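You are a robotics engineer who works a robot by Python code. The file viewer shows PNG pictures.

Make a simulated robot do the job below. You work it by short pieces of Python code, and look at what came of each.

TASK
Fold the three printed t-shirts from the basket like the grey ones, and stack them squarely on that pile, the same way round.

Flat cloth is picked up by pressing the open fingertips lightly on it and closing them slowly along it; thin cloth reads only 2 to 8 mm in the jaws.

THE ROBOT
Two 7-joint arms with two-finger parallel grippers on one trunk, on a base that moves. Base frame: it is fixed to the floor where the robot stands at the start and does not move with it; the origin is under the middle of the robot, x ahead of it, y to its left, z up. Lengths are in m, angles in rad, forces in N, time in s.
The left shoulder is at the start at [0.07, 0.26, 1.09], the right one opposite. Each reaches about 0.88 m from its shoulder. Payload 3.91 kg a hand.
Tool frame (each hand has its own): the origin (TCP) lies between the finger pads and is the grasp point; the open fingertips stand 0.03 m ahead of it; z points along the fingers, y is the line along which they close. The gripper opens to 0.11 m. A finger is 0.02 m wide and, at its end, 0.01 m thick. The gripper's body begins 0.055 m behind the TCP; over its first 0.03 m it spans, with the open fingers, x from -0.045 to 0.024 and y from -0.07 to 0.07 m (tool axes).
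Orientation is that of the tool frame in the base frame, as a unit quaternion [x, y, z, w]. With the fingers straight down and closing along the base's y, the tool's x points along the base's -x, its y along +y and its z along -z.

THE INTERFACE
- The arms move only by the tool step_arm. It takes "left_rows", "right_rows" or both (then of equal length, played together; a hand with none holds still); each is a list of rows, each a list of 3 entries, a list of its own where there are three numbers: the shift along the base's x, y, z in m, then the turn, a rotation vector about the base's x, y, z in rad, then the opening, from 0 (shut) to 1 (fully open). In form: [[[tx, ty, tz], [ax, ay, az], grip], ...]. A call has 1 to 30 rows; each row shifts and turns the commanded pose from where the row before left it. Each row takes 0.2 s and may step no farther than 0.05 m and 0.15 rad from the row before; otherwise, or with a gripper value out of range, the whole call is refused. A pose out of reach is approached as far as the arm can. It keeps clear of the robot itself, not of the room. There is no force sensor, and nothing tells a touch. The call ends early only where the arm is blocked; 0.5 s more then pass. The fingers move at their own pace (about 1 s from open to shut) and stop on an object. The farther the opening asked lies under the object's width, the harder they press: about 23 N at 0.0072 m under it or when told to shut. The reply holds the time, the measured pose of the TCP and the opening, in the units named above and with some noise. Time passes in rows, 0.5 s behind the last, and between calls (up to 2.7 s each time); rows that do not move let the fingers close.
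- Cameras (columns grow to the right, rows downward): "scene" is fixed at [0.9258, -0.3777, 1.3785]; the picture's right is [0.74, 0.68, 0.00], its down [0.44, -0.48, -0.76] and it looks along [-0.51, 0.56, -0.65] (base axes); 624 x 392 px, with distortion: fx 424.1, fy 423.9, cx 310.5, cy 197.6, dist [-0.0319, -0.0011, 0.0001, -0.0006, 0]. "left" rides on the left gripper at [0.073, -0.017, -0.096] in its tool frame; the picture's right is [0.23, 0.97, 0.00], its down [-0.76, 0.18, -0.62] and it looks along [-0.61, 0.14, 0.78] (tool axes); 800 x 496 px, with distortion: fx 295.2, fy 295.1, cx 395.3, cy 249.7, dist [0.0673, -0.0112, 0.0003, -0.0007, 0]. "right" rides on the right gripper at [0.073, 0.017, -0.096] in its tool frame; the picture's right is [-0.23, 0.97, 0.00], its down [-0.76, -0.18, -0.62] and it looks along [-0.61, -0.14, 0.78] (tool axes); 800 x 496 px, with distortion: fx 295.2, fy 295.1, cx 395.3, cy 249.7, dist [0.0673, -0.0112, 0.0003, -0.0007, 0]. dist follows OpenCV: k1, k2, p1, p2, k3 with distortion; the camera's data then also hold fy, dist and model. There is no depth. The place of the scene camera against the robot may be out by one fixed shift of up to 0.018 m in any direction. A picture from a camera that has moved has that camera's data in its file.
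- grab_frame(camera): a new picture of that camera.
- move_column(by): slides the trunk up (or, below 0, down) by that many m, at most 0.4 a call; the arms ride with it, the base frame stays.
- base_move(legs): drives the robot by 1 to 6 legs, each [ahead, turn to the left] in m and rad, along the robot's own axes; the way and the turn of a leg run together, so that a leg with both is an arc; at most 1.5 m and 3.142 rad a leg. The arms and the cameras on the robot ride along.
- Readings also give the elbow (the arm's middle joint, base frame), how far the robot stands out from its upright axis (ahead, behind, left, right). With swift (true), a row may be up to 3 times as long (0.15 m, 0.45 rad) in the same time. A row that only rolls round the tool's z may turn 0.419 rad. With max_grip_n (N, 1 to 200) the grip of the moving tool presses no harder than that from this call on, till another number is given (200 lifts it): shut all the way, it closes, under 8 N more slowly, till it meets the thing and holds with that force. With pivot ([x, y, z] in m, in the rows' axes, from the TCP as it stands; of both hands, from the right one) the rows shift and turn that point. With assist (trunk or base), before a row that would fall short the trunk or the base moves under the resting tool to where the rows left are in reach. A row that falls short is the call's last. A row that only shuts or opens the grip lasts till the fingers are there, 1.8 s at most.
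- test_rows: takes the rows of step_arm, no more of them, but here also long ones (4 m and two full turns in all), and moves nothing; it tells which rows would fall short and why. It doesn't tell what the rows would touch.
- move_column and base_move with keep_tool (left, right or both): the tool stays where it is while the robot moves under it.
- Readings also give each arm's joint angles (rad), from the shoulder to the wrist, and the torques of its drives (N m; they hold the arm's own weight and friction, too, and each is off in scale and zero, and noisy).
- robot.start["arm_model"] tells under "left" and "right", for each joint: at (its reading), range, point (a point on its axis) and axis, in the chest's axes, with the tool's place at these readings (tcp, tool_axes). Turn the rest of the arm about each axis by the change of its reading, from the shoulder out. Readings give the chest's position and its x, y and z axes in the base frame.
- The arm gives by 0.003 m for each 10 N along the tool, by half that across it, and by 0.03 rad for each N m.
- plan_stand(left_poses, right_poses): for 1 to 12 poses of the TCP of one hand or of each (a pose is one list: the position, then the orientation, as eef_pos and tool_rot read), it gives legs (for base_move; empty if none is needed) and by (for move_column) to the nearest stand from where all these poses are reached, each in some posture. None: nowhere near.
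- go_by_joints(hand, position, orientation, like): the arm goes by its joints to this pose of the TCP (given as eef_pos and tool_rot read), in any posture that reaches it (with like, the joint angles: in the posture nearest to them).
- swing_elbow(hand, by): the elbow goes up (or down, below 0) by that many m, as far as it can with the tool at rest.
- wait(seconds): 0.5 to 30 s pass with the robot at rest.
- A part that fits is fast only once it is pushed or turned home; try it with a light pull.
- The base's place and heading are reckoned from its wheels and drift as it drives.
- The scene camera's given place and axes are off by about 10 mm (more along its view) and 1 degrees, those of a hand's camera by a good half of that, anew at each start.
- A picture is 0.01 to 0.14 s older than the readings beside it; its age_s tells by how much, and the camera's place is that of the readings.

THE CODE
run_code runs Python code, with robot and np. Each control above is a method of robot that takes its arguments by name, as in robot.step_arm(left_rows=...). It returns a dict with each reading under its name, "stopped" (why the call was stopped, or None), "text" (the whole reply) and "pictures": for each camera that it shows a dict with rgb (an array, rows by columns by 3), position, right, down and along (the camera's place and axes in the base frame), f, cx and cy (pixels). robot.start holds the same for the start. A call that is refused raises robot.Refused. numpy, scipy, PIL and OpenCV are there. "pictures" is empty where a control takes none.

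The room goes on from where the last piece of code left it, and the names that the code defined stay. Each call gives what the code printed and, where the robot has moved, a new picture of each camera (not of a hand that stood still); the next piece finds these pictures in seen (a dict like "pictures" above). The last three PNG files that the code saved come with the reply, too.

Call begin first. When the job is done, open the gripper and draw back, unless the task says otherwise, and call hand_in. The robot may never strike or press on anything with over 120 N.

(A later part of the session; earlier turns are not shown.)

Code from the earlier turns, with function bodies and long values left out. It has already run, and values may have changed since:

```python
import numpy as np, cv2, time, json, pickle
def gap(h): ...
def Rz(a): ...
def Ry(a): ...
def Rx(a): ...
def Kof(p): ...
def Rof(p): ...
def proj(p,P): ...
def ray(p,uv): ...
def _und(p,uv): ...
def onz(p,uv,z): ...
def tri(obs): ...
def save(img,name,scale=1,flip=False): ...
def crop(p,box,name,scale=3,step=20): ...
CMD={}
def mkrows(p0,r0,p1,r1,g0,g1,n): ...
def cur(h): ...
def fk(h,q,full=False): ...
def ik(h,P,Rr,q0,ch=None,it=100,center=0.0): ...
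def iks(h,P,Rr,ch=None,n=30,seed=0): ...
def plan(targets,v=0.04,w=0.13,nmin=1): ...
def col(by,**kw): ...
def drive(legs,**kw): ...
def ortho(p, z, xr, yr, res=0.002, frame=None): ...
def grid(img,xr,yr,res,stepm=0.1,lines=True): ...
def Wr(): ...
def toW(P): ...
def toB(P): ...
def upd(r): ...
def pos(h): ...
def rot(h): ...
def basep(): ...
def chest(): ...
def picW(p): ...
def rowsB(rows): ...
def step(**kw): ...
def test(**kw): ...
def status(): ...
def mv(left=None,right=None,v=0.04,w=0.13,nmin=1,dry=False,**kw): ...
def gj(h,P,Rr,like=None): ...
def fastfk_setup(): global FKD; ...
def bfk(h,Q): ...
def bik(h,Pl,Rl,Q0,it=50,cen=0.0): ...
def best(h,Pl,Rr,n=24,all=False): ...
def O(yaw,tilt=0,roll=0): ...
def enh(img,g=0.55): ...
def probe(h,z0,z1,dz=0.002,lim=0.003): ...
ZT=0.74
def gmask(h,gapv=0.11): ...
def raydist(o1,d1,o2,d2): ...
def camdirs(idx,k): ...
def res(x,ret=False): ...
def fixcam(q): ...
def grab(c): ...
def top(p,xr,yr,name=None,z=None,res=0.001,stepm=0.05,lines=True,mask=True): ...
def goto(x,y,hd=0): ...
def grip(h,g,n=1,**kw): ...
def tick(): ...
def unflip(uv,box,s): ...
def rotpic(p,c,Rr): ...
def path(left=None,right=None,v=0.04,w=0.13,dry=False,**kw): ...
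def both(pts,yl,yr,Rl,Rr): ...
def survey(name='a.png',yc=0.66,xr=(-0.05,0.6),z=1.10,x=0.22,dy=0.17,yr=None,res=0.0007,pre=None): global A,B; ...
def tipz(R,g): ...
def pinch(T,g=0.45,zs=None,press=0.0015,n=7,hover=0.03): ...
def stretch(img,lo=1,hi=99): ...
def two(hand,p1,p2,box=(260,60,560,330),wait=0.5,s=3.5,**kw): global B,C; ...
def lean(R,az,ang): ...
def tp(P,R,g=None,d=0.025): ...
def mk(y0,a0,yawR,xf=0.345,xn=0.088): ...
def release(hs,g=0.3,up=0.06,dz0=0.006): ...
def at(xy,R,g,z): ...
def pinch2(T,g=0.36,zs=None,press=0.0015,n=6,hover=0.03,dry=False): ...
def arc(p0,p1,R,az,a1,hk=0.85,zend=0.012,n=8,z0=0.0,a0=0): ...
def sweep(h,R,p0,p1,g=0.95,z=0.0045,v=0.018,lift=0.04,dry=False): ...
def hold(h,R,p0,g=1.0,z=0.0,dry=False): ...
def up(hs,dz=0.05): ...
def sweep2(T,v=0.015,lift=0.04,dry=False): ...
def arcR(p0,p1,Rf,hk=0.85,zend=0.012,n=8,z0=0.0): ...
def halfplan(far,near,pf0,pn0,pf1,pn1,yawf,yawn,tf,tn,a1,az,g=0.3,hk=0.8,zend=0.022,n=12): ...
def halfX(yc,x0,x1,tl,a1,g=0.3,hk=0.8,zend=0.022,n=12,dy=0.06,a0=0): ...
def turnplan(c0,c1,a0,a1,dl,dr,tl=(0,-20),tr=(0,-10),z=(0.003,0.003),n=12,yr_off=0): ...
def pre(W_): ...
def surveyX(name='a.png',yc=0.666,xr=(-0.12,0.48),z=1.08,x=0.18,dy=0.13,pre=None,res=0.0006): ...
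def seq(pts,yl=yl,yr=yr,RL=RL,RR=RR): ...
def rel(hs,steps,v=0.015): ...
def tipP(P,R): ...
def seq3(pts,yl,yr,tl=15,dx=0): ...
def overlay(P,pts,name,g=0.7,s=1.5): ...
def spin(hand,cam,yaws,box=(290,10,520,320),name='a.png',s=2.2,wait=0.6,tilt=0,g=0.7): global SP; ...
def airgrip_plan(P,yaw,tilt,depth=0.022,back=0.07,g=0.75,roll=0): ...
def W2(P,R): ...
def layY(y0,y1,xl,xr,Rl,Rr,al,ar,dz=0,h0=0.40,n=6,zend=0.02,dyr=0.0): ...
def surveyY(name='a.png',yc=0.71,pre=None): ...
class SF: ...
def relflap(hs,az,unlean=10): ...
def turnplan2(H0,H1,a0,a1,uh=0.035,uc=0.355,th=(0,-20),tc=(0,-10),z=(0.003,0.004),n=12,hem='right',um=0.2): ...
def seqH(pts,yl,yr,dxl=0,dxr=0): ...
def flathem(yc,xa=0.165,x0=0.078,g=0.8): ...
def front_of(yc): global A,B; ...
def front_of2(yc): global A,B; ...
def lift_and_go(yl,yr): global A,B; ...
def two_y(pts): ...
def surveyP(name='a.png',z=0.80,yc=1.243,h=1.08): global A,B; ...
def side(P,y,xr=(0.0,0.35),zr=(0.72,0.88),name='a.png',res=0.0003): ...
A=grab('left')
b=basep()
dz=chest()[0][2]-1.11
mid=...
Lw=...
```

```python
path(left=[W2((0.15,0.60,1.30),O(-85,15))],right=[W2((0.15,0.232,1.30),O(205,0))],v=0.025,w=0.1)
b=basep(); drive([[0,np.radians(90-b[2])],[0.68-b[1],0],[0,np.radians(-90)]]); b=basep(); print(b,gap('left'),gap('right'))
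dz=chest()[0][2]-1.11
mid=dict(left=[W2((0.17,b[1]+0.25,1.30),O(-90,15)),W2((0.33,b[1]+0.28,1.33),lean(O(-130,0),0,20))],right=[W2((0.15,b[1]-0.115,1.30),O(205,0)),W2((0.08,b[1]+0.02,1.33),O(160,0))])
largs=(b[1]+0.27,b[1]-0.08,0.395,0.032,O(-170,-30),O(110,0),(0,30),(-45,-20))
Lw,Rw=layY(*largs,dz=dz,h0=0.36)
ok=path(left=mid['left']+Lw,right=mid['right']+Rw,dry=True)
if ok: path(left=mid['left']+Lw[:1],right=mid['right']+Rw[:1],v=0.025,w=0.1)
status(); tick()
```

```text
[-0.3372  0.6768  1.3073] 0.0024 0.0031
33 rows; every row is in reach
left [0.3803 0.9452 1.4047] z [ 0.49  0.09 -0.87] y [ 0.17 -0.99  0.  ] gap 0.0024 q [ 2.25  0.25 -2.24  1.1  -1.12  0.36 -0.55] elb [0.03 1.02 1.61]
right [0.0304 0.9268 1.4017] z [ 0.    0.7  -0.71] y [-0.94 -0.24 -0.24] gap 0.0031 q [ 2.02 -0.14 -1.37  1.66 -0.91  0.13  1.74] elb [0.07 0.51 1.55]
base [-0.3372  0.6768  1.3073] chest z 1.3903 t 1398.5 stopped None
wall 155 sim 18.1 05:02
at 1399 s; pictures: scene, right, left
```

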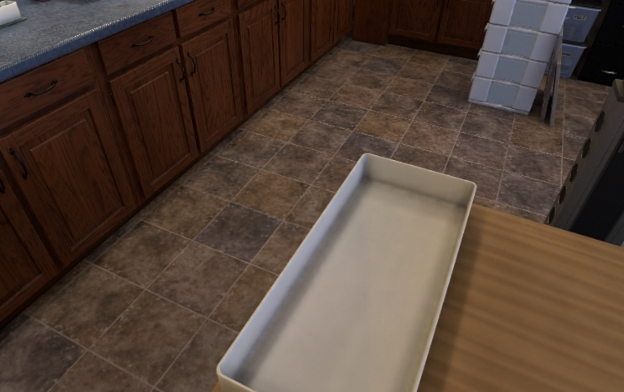

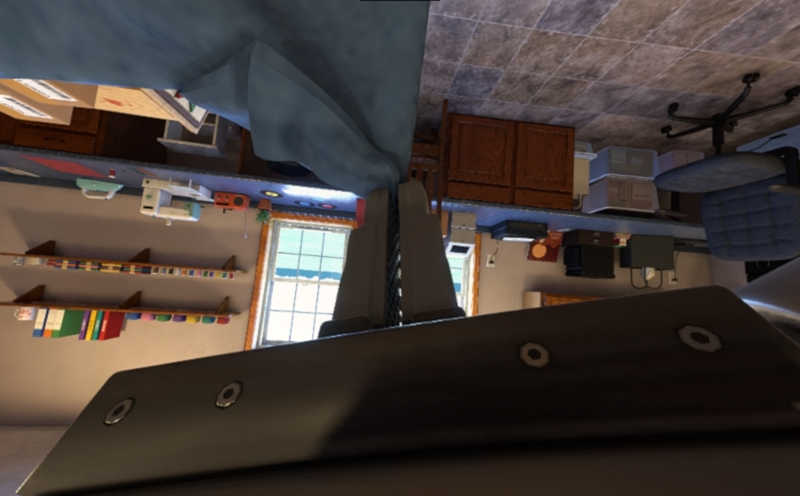

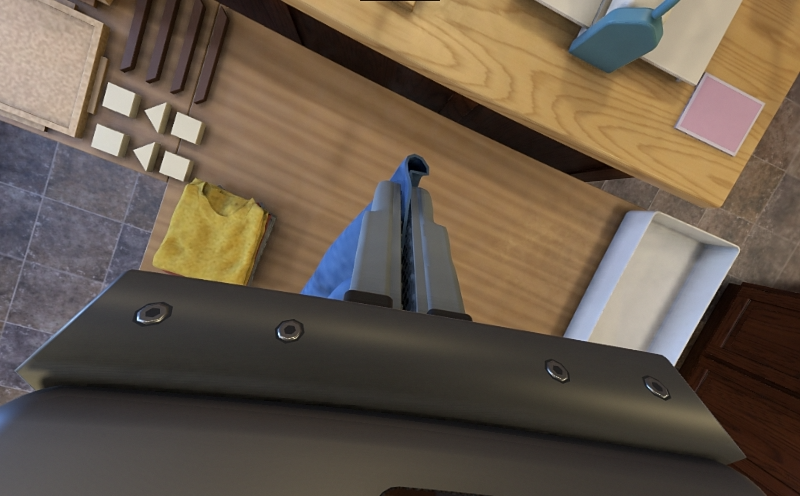

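```python
col(-dz); CMD.clear()
Lw,Rw=layY(*largs,dz=0,h0=0.36,zend=0.015)
ok=path(left=Lw,right=Rw,v=0.035,w=0.1)
print(ok,gap('left'),gap('right'))
if ok:
    rel(['left','right'],[((0,0,0.0),0.3),((0,0,0.0),0.3),((0,0.0,0.08),0.3)],v=0.025)
    surveyY(yc=0.70,pre=[([0.30,0.75,0.98],O(-135,-5),1.0),([0.1,0.52,0.98],O(105,5),1.0)])
status(); tick()
```

```text
True 0.0024 0.0031
left [0.1978 0.8529 1.1001] z [ 0.02  0.13 -0.99] y [ 0.98 -0.18 -0.  ] gap 0.1096 q [ 2.43  0.13 -2.25  1.53 -1.26  0.8   0.98] elb [-0.01  0.97  1.38]
right [0.1986 0.5506 1.1003] z [ 0.02 -0.13 -0.99] y [-0.99 -0.17 -0.  ] gap 0.1097 q [ 2.43  0.08 -2.21  1.52 -1.26  0.82  1.09] elb [0.   0.42 1.38]
base [-0.3372  0.6768  1.3073] chest z 1.1108 t 1413.9 stopped None
wall 89 sim 15.4 05:04
at 1414 s; pictures: scene, right, left, a.png
```

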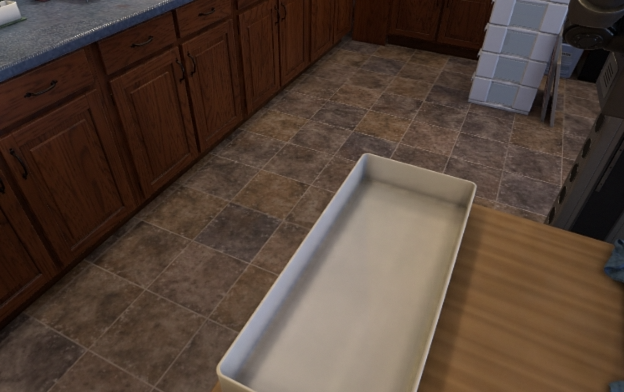

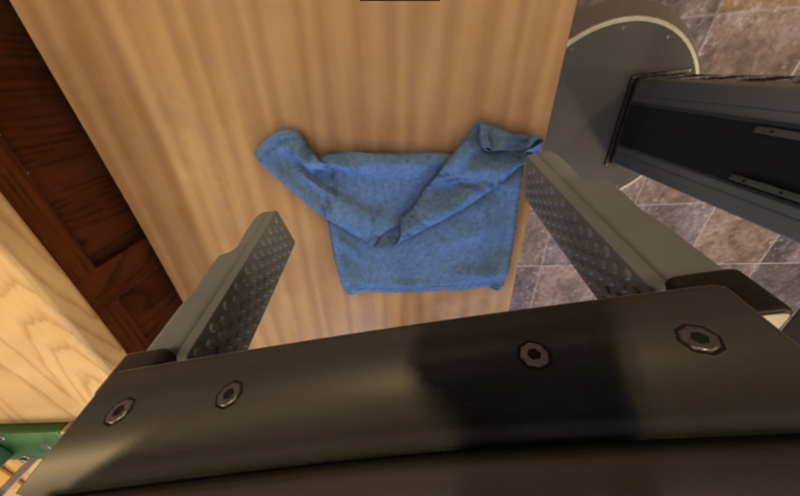

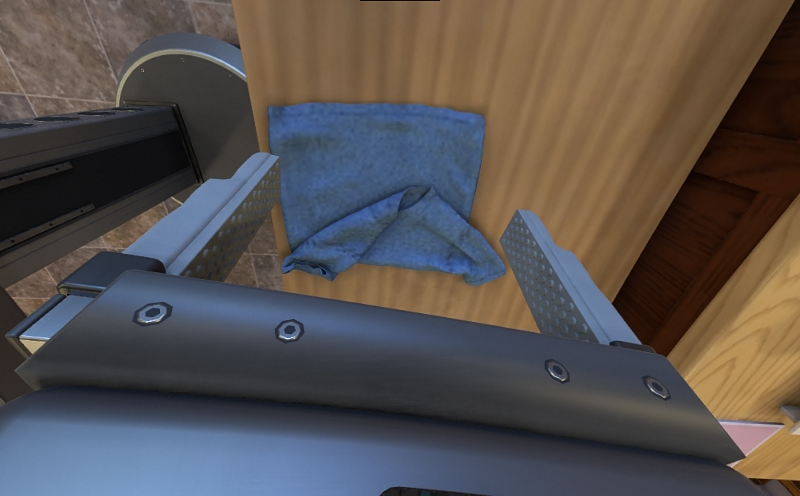

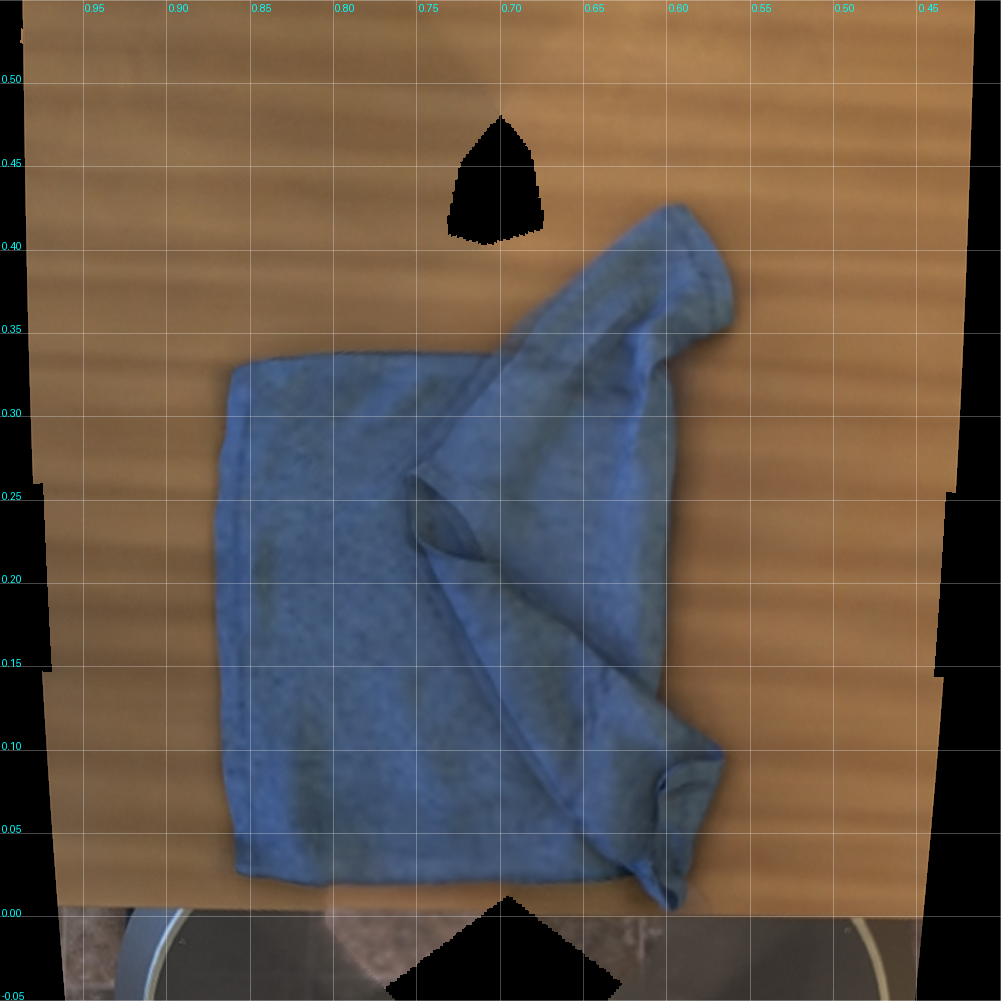

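```python
hold('right',O(85,35),(0.28,0.635),g=0.0,z=0.002)
args=('left',O(-95,28),(0.19,0.632),(0.085,0.775))
if sweep(*args,g=0.0,z=0.0095,v=0.012,dry=True): sweep(*args,g=0.0,z=0.0095,v=0.012)
up(['right'])
surveyY(yc=0.70)
status(); tick()
```

```text
28 rows; every row is in reach
left [0.1991 0.8522 1.0996] z [ 0.02  0.13 -0.99] y [ 0.99 -0.17 -0.  ] gap 0.11 q [ 2.42  0.14 -2.23  1.54 -1.27  0.79  1.  ] elb [-0.01  0.97  1.39]
right [0.1988 0.5517 1.0996] z [ 0.03 -0.13 -0.99] y [-0.98 -0.17 -0.01] gap 0.1093 q [ 2.41  0.1  -2.18  1.54 -1.28  0.79  1.1 ] elb [0.01 0.41 1.39]
base [-0.3372  0.6768  1.3073] chest z 1.1159 t 1427.2 stopped None
wall 93 sim 13.3 05:05
at 1427 s; pictures: scene, a.png
```

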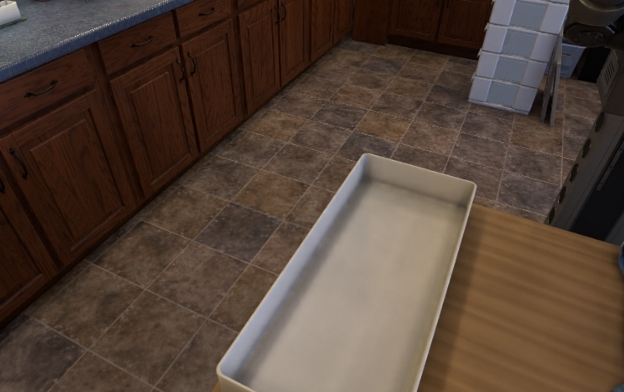

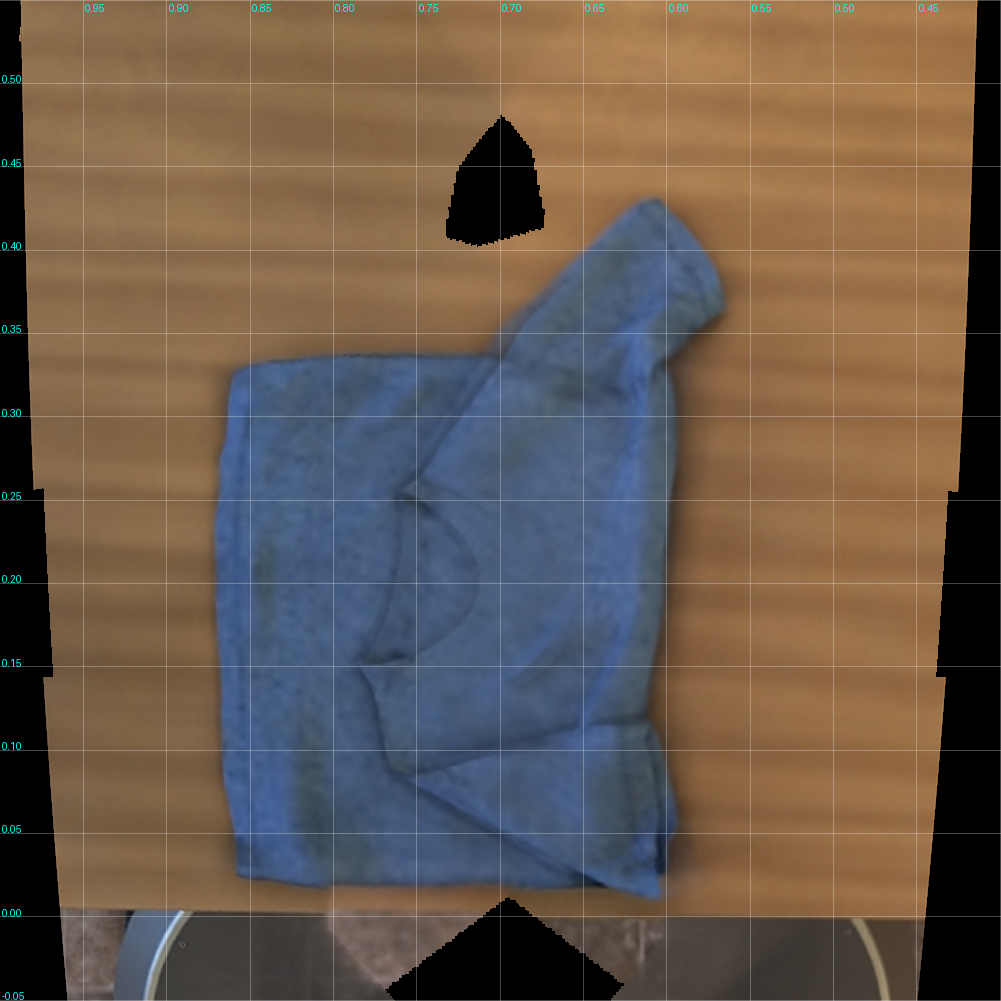

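```python
RL=O(-90,20);RR=O(90,15)
pl=at((0.215,0.825),RL,1.0,ZT+0.001); pr=at((0.225,0.645),RR,1.0,ZT+0.003)
path(left=[(pl+[0,0,0.06],RL,1.0),(pl+[0,0,0.012],RL),(pl,RL),(pl+[0.035,0,0],RL),(pl+[0.035,0,0.06],RL)],right=[(pr+[0,0,0.06],RR,1.0),(pr+[0,0,0.014],RR),(pr,RR),(pr+[0.035,0,0],RR),(pr+[0.035,0,0.06],RR)],v=[0.048,0.025,0.007,0.008,0.03])
path(right=[([0.15,0.56,0.88],O(90,20),0.0)])
hold('left',O(-90,35),(0.235,0.70),g=0.5,z=0.002)
args=('right',O(90,20),(0.172,0.645),(0.0,0.665))
if sweep(*args,g=0.0,z=0.0095,v=0.012,dry=True): sweep(*args,g=0.0,z=0.0095,v=0.012)
up(['left'])
surveyY(yc=0.70)
status(); tick()
```

```text
23 rows; every row is in reach
left [0.1998 0.8524 1.0997] z [ 0.02  0.13 -0.99] y [ 0.99 -0.17 -0.  ] gap 0.11 q [ 2.42  0.13 -2.22  1.52 -1.3   0.79  0.98] elb [-0.01  0.97  1.38]
right [0.1992 0.5518 1.099 ] z [ 0.02 -0.13 -0.99] y [-0.99 -0.17 -0.  ] gap 0.1099 q [ 2.44  0.08 -2.24  1.53 -1.22  0.83  1.11] elb [-0.    0.42  1.39]
base [-0.3372  0.6768  1.3073] chest z 1.1105 t 1444.2 stopped None
wall 112 sim 17.0 05:07
at 1444 s; pictures: scene, a.png
```

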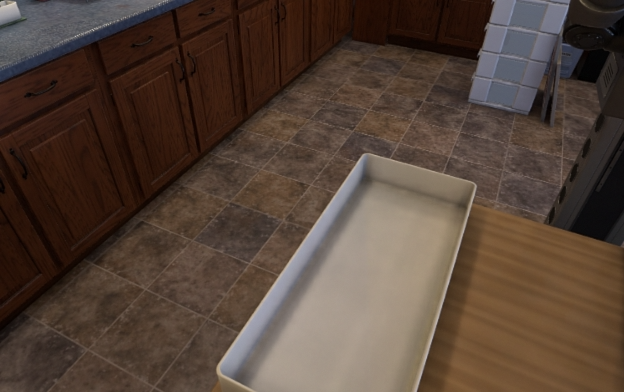

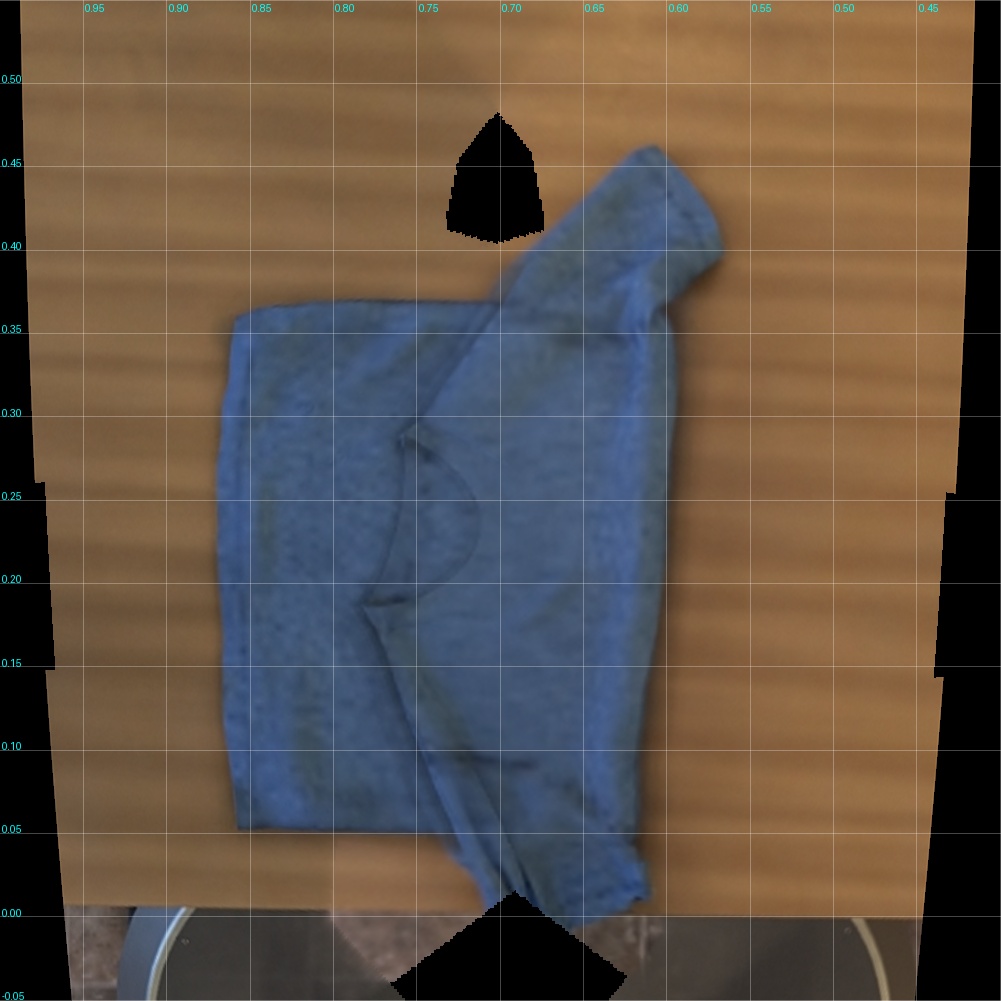

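```python
hold('left',O(-90,45),(0.212,0.852),g=1.0,z=0.0)
Rr=O(90,0); g=1.0
Wp=[(at((0.233,0.78),Rr,g,ZT+0.07),Rr,g),(at((0.233,0.803),Rr,g,ZT+0.02),Rr,g),(at((0.233,0.803),Rr,g,ZT+0.0045),Rr,g),(at((0.222,0.62),Rr,g,ZT+0.0045),Rr,g)]
if path(right=Wp,dry=True): path(right=Wp,v=[0.048,0.025,0.008,0.016])
status(); tick()
```

```text
17 rows; right hand would fall short: row 10, 11 (row 10: joint 2 at its end (1 is at the shoulder); short by 0.022 m and 0.0 rad; another posture of the arm reaches the last pose; with assist the robot looks for a place from which the rows are in reach)
left [0.2119 0.8746 0.7702] z [ 0.   -0.71 -0.7 ] y [ 1.  0. -0.] gap 0.11 q [ 1.52  0.72 -2.05  1.55 -0.43  0.49  0.96] elb [0.02 1.17 1.08]
right [0.1981 0.5511 1.0998] z [ 0.02 -0.13 -0.99] y [-0.99 -0.17 -0.  ] gap 0.1099 q [ 2.44  0.08 -2.24  1.54 -1.22  0.83  1.12] elb [-0.    0.42  1.39]
base [-0.3372  0.6768  1.3073] chest z 1.1126 t 1446.8 stopped None
wall 23 sim 2.6 05:07
at 1447 s; pictures: scene, left
```

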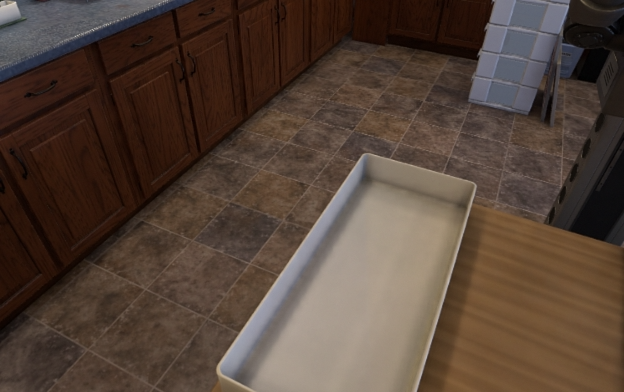

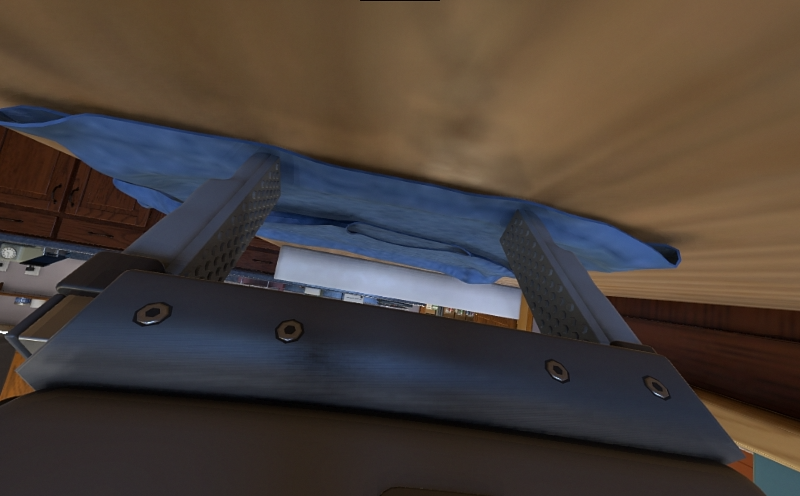

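```python
R1=O(90,10)
Wp=[(at((0.233,0.78),R1,g,ZT+0.07),R1,g),(at((0.233,0.803),R1,g,ZT+0.02),R1,g),(at((0.233,0.803),R1,g,ZT+0.0045),R1,g),(at((0.228,0.72),Rr,g,ZT+0.0045),Rr,g),(at((0.222,0.62),Rr,g,ZT+0.0045),Rr,g)]
if path(right=Wp,dry=True): path(right=Wp,v=[0.048,0.025,0.008,0.016,0.016])
status(); tick()
```

```text
17 rows; every row is in reach
left [0.212  0.8747 0.77  ] z [-0.   -0.71 -0.7 ] y [ 1. -0. -0.] gap 0.11 q [ 1.53  0.72 -2.05  1.56 -0.44  0.49  0.97] elb [0.02 1.17 1.08]
right [0.2213 0.6194 0.7736] z [ 0.    0.01 -1.  ] y [-1.  0. -0.] gap 0.1099 q [ 1.73  0.05 -2.14  1.42 -1.02  0.23  1.42] elb [0.12 0.43 1.15]
base [-0.3372  0.6768  1.3073] chest z 1.1066 t 1452.8 stopped None
wall 53 sim 6.0 05:08
at 1453 s; pictures: scene, right
```

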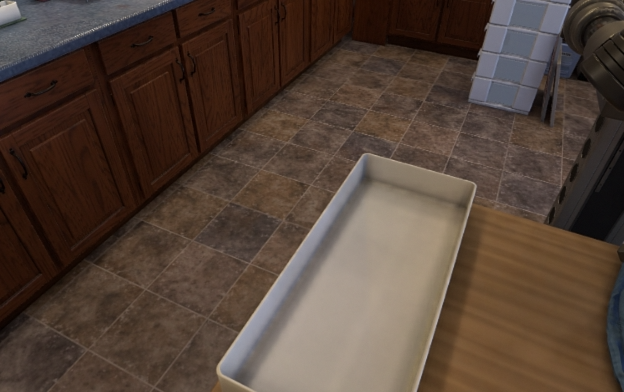

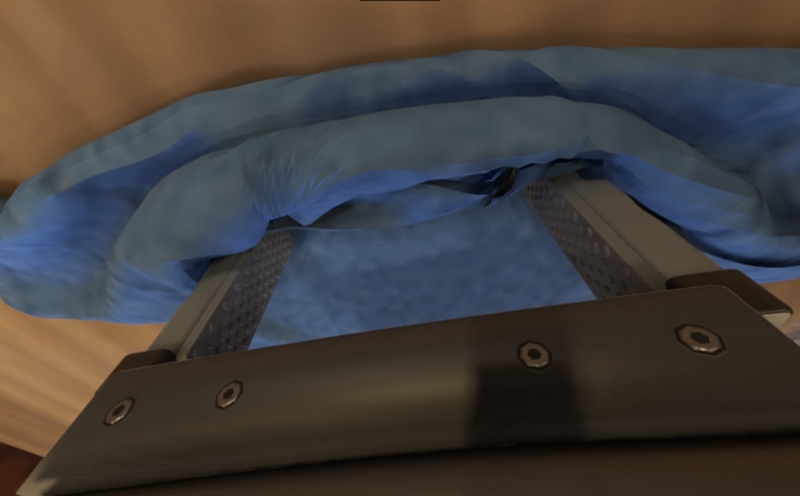

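```python
Wp=[(at((0.215,0.50),Rr,g,ZT+0.0045),Rr,g),(at((0.21,0.405),Rr,g,ZT+0.0045),Rr,g),(at((0.21,0.405),Rr,g,ZT+0.06),Rr,g)]
if path(right=Wp,dry=True): path(right=Wp,v=[0.016,0.016,0.03])
up(['left'])
surveyY(yc=0.66)
status(); tick()
```

```text
9 rows; every row is in reach
left [0.198  0.8124 1.1016] z [ 0.02  0.13 -0.99] y [ 0.98 -0.17 -0.  ] gap 0.11 q [ 2.42  0.04 -2.22  1.48 -1.25  0.84  1.03] elb [-0.01  0.94  1.38]
right [0.199  0.5101 1.1012] z [ 0.03 -0.13 -0.99] y [-0.99 -0.17 -0.01] gap 0.1099 q [ 2.45  0.17 -2.25  1.58 -1.26  0.79  1.05] elb [-0.    0.38  1.39]
base [-0.3372  0.6768  1.3073] chest z 1.1092 t 1460.3 stopped None
wall 45 sim 7.5 05:09
at 1460 s; pictures: scene, right, left, a.png
```

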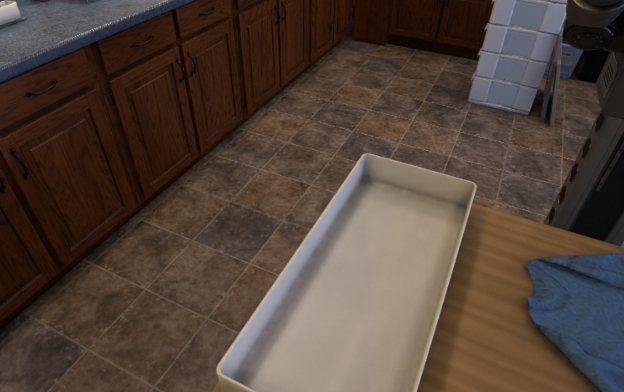

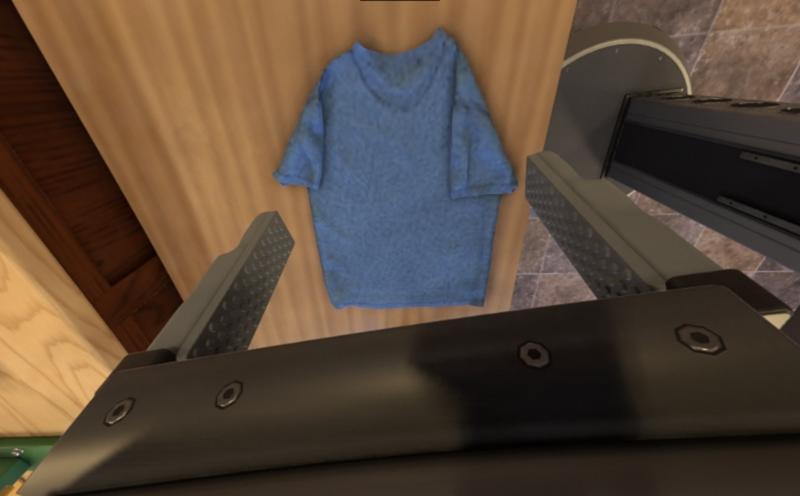

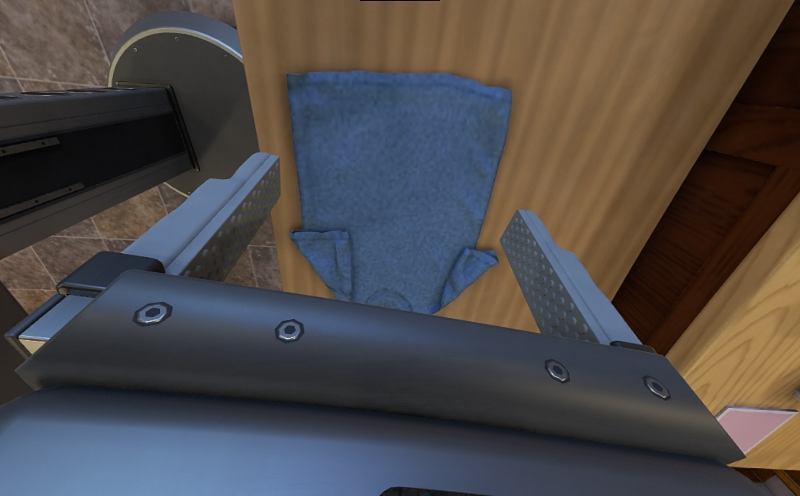

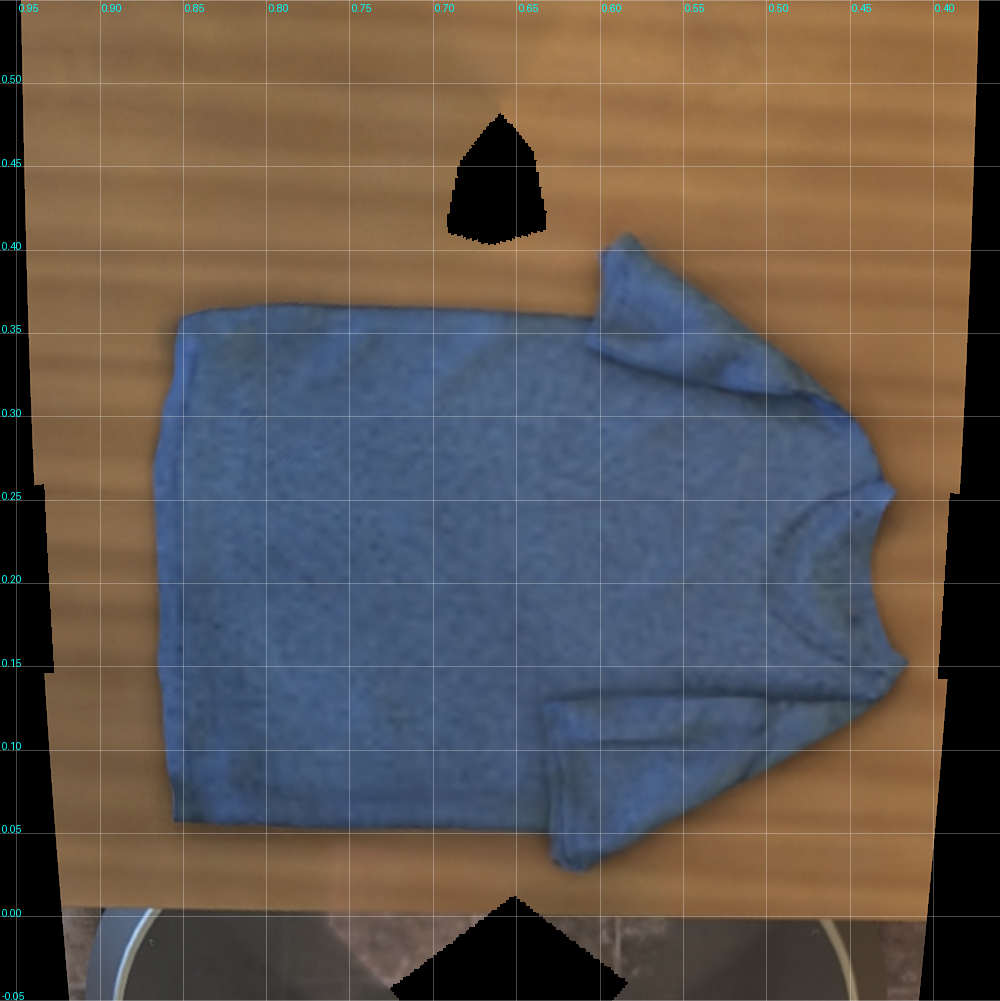

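```python
import inspect
status()
```

```text
left [0.198  0.8124 1.1016] z [ 0.02  0.13 -0.99] y [ 0.98 -0.17 -0.  ] gap 0.11 q [ 2.42  0.04 -2.22  1.48 -1.25  0.84  1.03] elb [-0.01  0.94  1.38]
right [0.199  0.5101 1.1012] z [ 0.03 -0.13 -0.99] y [-0.99 -0.17 -0.01] gap 0.1099 q [ 2.45  0.17 -2.25  1.58 -1.26  0.79  1.05] elb [-0.    0.38  1.39]
base [-0.3372  0.6768  1.3073] chest z 1.1092 t 1460.3 stopped None
at 1460 s; pictures: none, as the robot has not moved
```

```python
surveyY(yc=0.66)
```

```text
at 1461 s; pictures: scene, a.png
```

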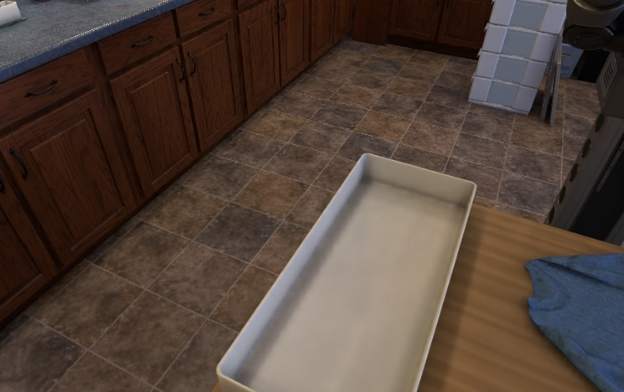

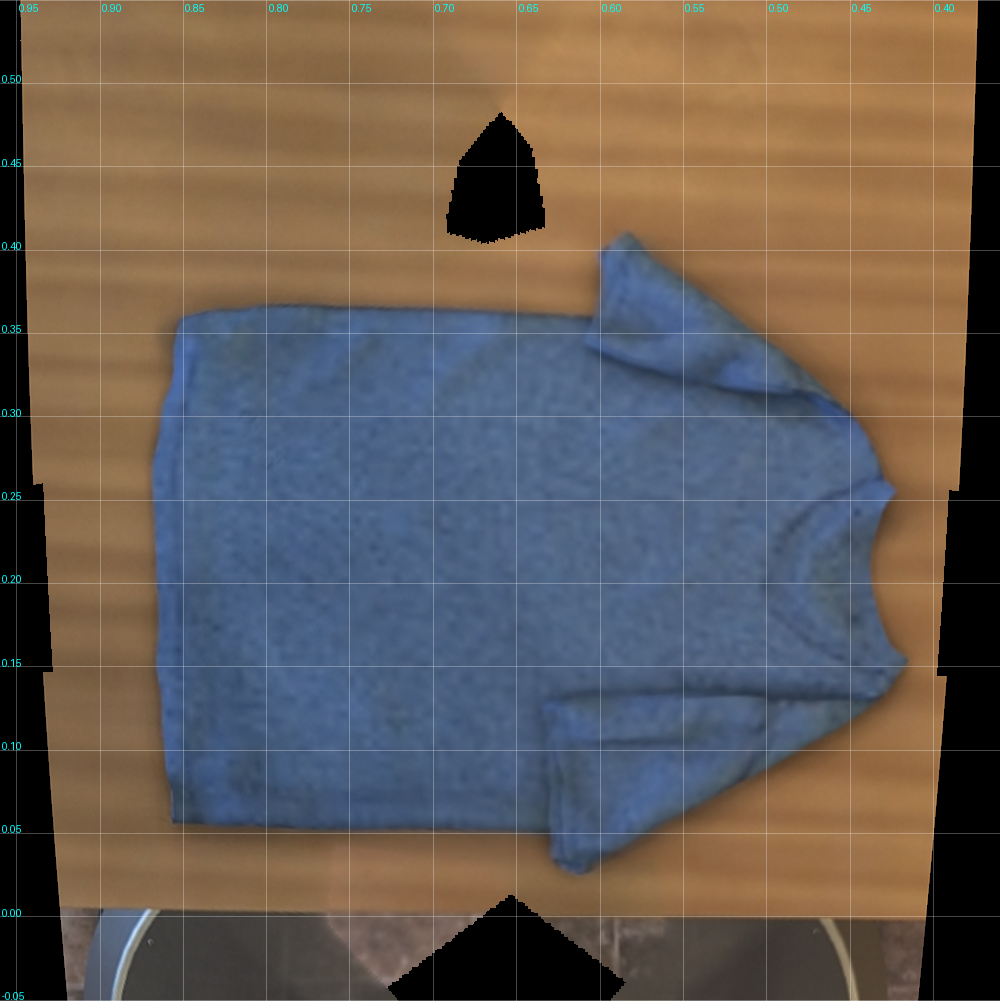

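```python
ok=path(right=[([0.19,0.50,0.88],O(100,-8),1.0)],v=0.048,w=0.145)
B=grab('right')
im=top(B,(0.08,0.33),(0.37,0.62),None,res=0.0003)
save(enh(im,0.8),'a.png')
save(enh(B['rgb'],0.8),'b.png',1.5)
```

```text
at 1463 s; pictures: scene, right, a.png, b.png
```

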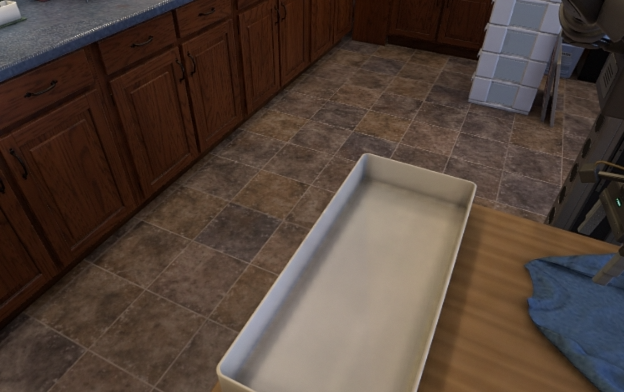

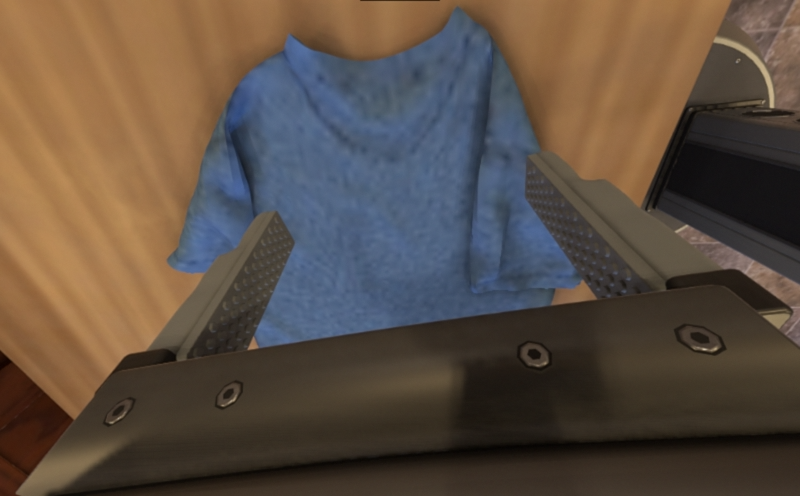

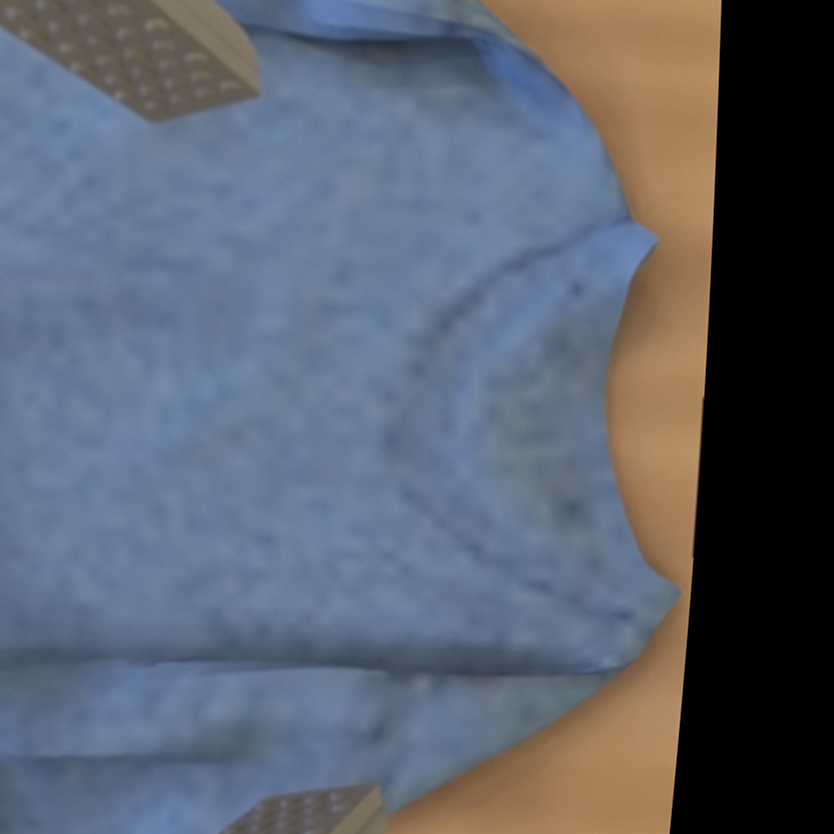

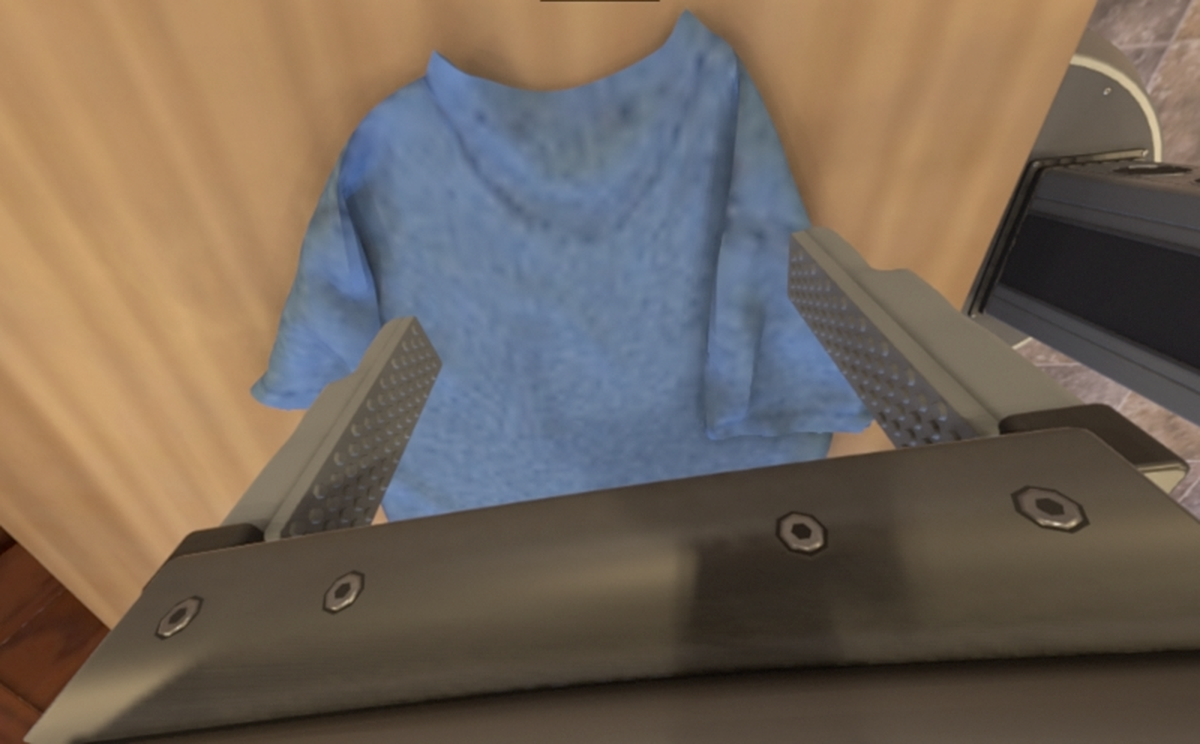

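```python
Wp=[([0.20,0.50,0.815],O(98,22),1.0)]
if path(right=Wp,dry=True):
    path(right=Wp,v=0.03,w=0.145)
    B=grab('right'); print(B['position'])
    im=top(B,(0.12,0.29),(0.39,0.54),None,res=0.0002)
    save(enh(im,0.8),'a.png')
    save(enh(B['rgb'],0.8),'b.png',1.5)
```

```text
5 rows; every row is in reach
[0.1985 0.4008 0.8746]
at 1464 s; pictures: scene, right, a.png, b.png
```

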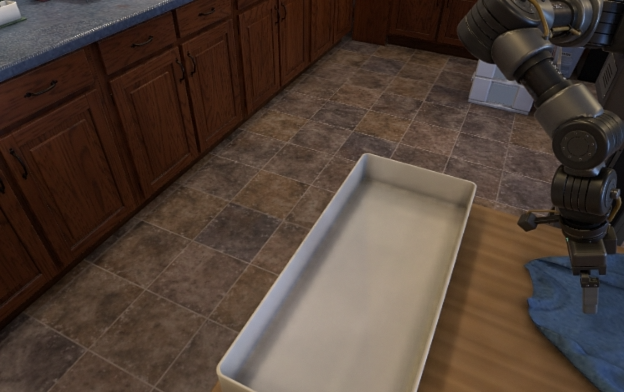

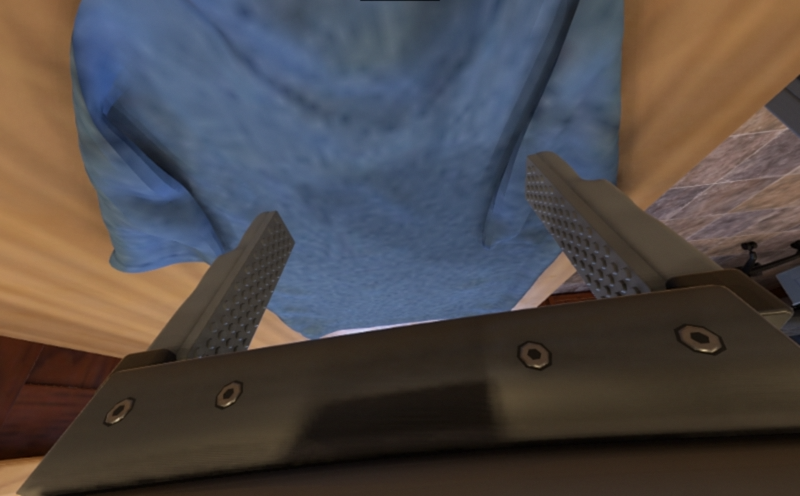

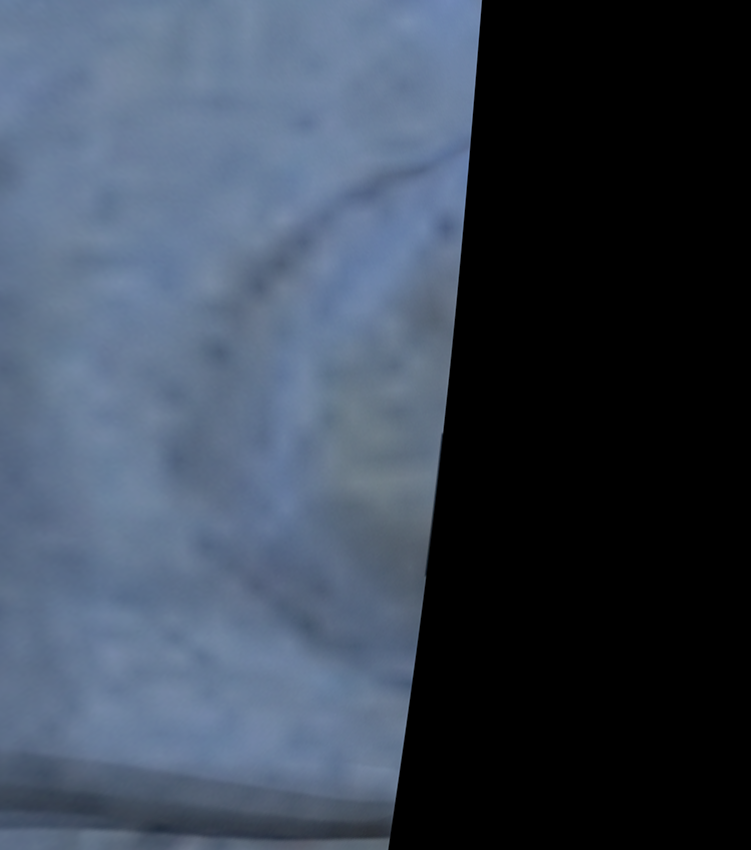

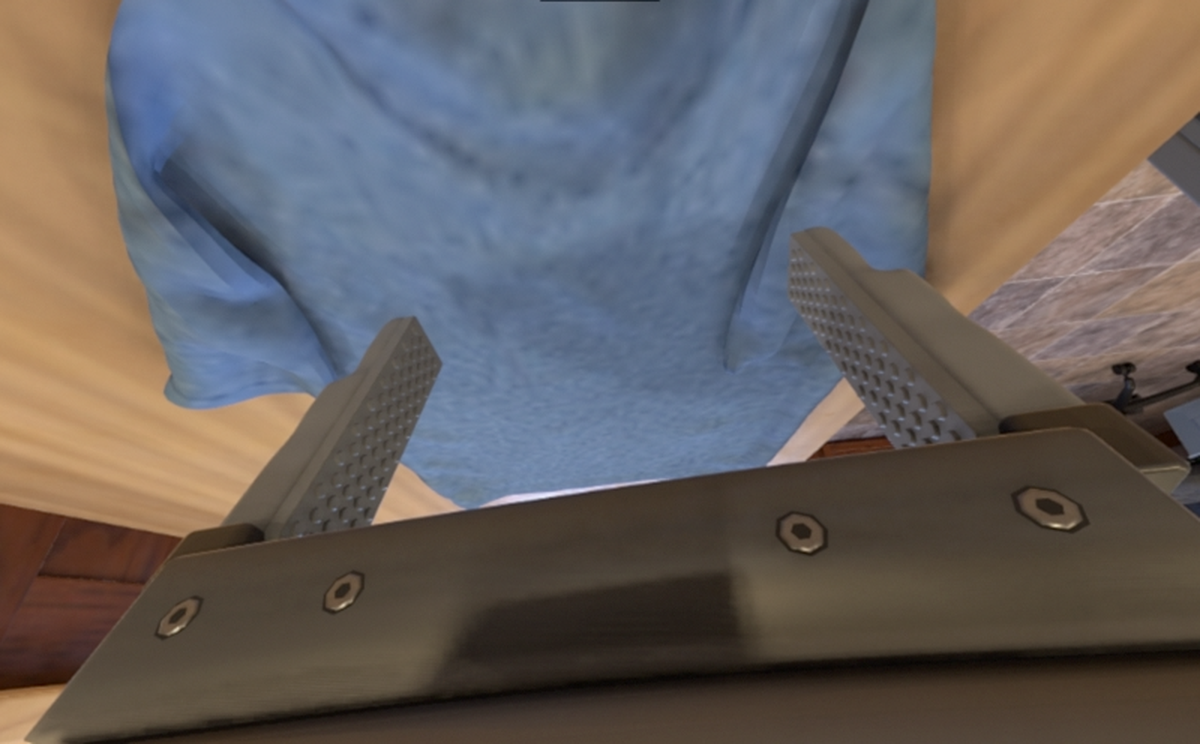

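```python
path(right=[([0.17,0.53,0.87],O(110,15),0.0)],v=0.04,w=0.145)
Rs=O(112,18)
print(hold('left',O(-90,38),(0.205,0.675),g=0.8,z=0.002,dry=True), sweep('right',Rs,(0.153,0.60),(-0.03,0.50),g=0,z=0.005,v=0.012,dry=True))
hold('left',O(-90,38),(0.205,0.675),g=0.8,z=0.002)
sweep('right',Rs,(0.153,0.60),(-0.03,0.50),g=0,z=0.005,v=0.012)
up(['left'])
surveyY(yc=0.66)
```

```text
11 rows; every row is in reach
26 rows; every row is in reach
True True
at 1478 s; pictures: scene, right, a.png
```

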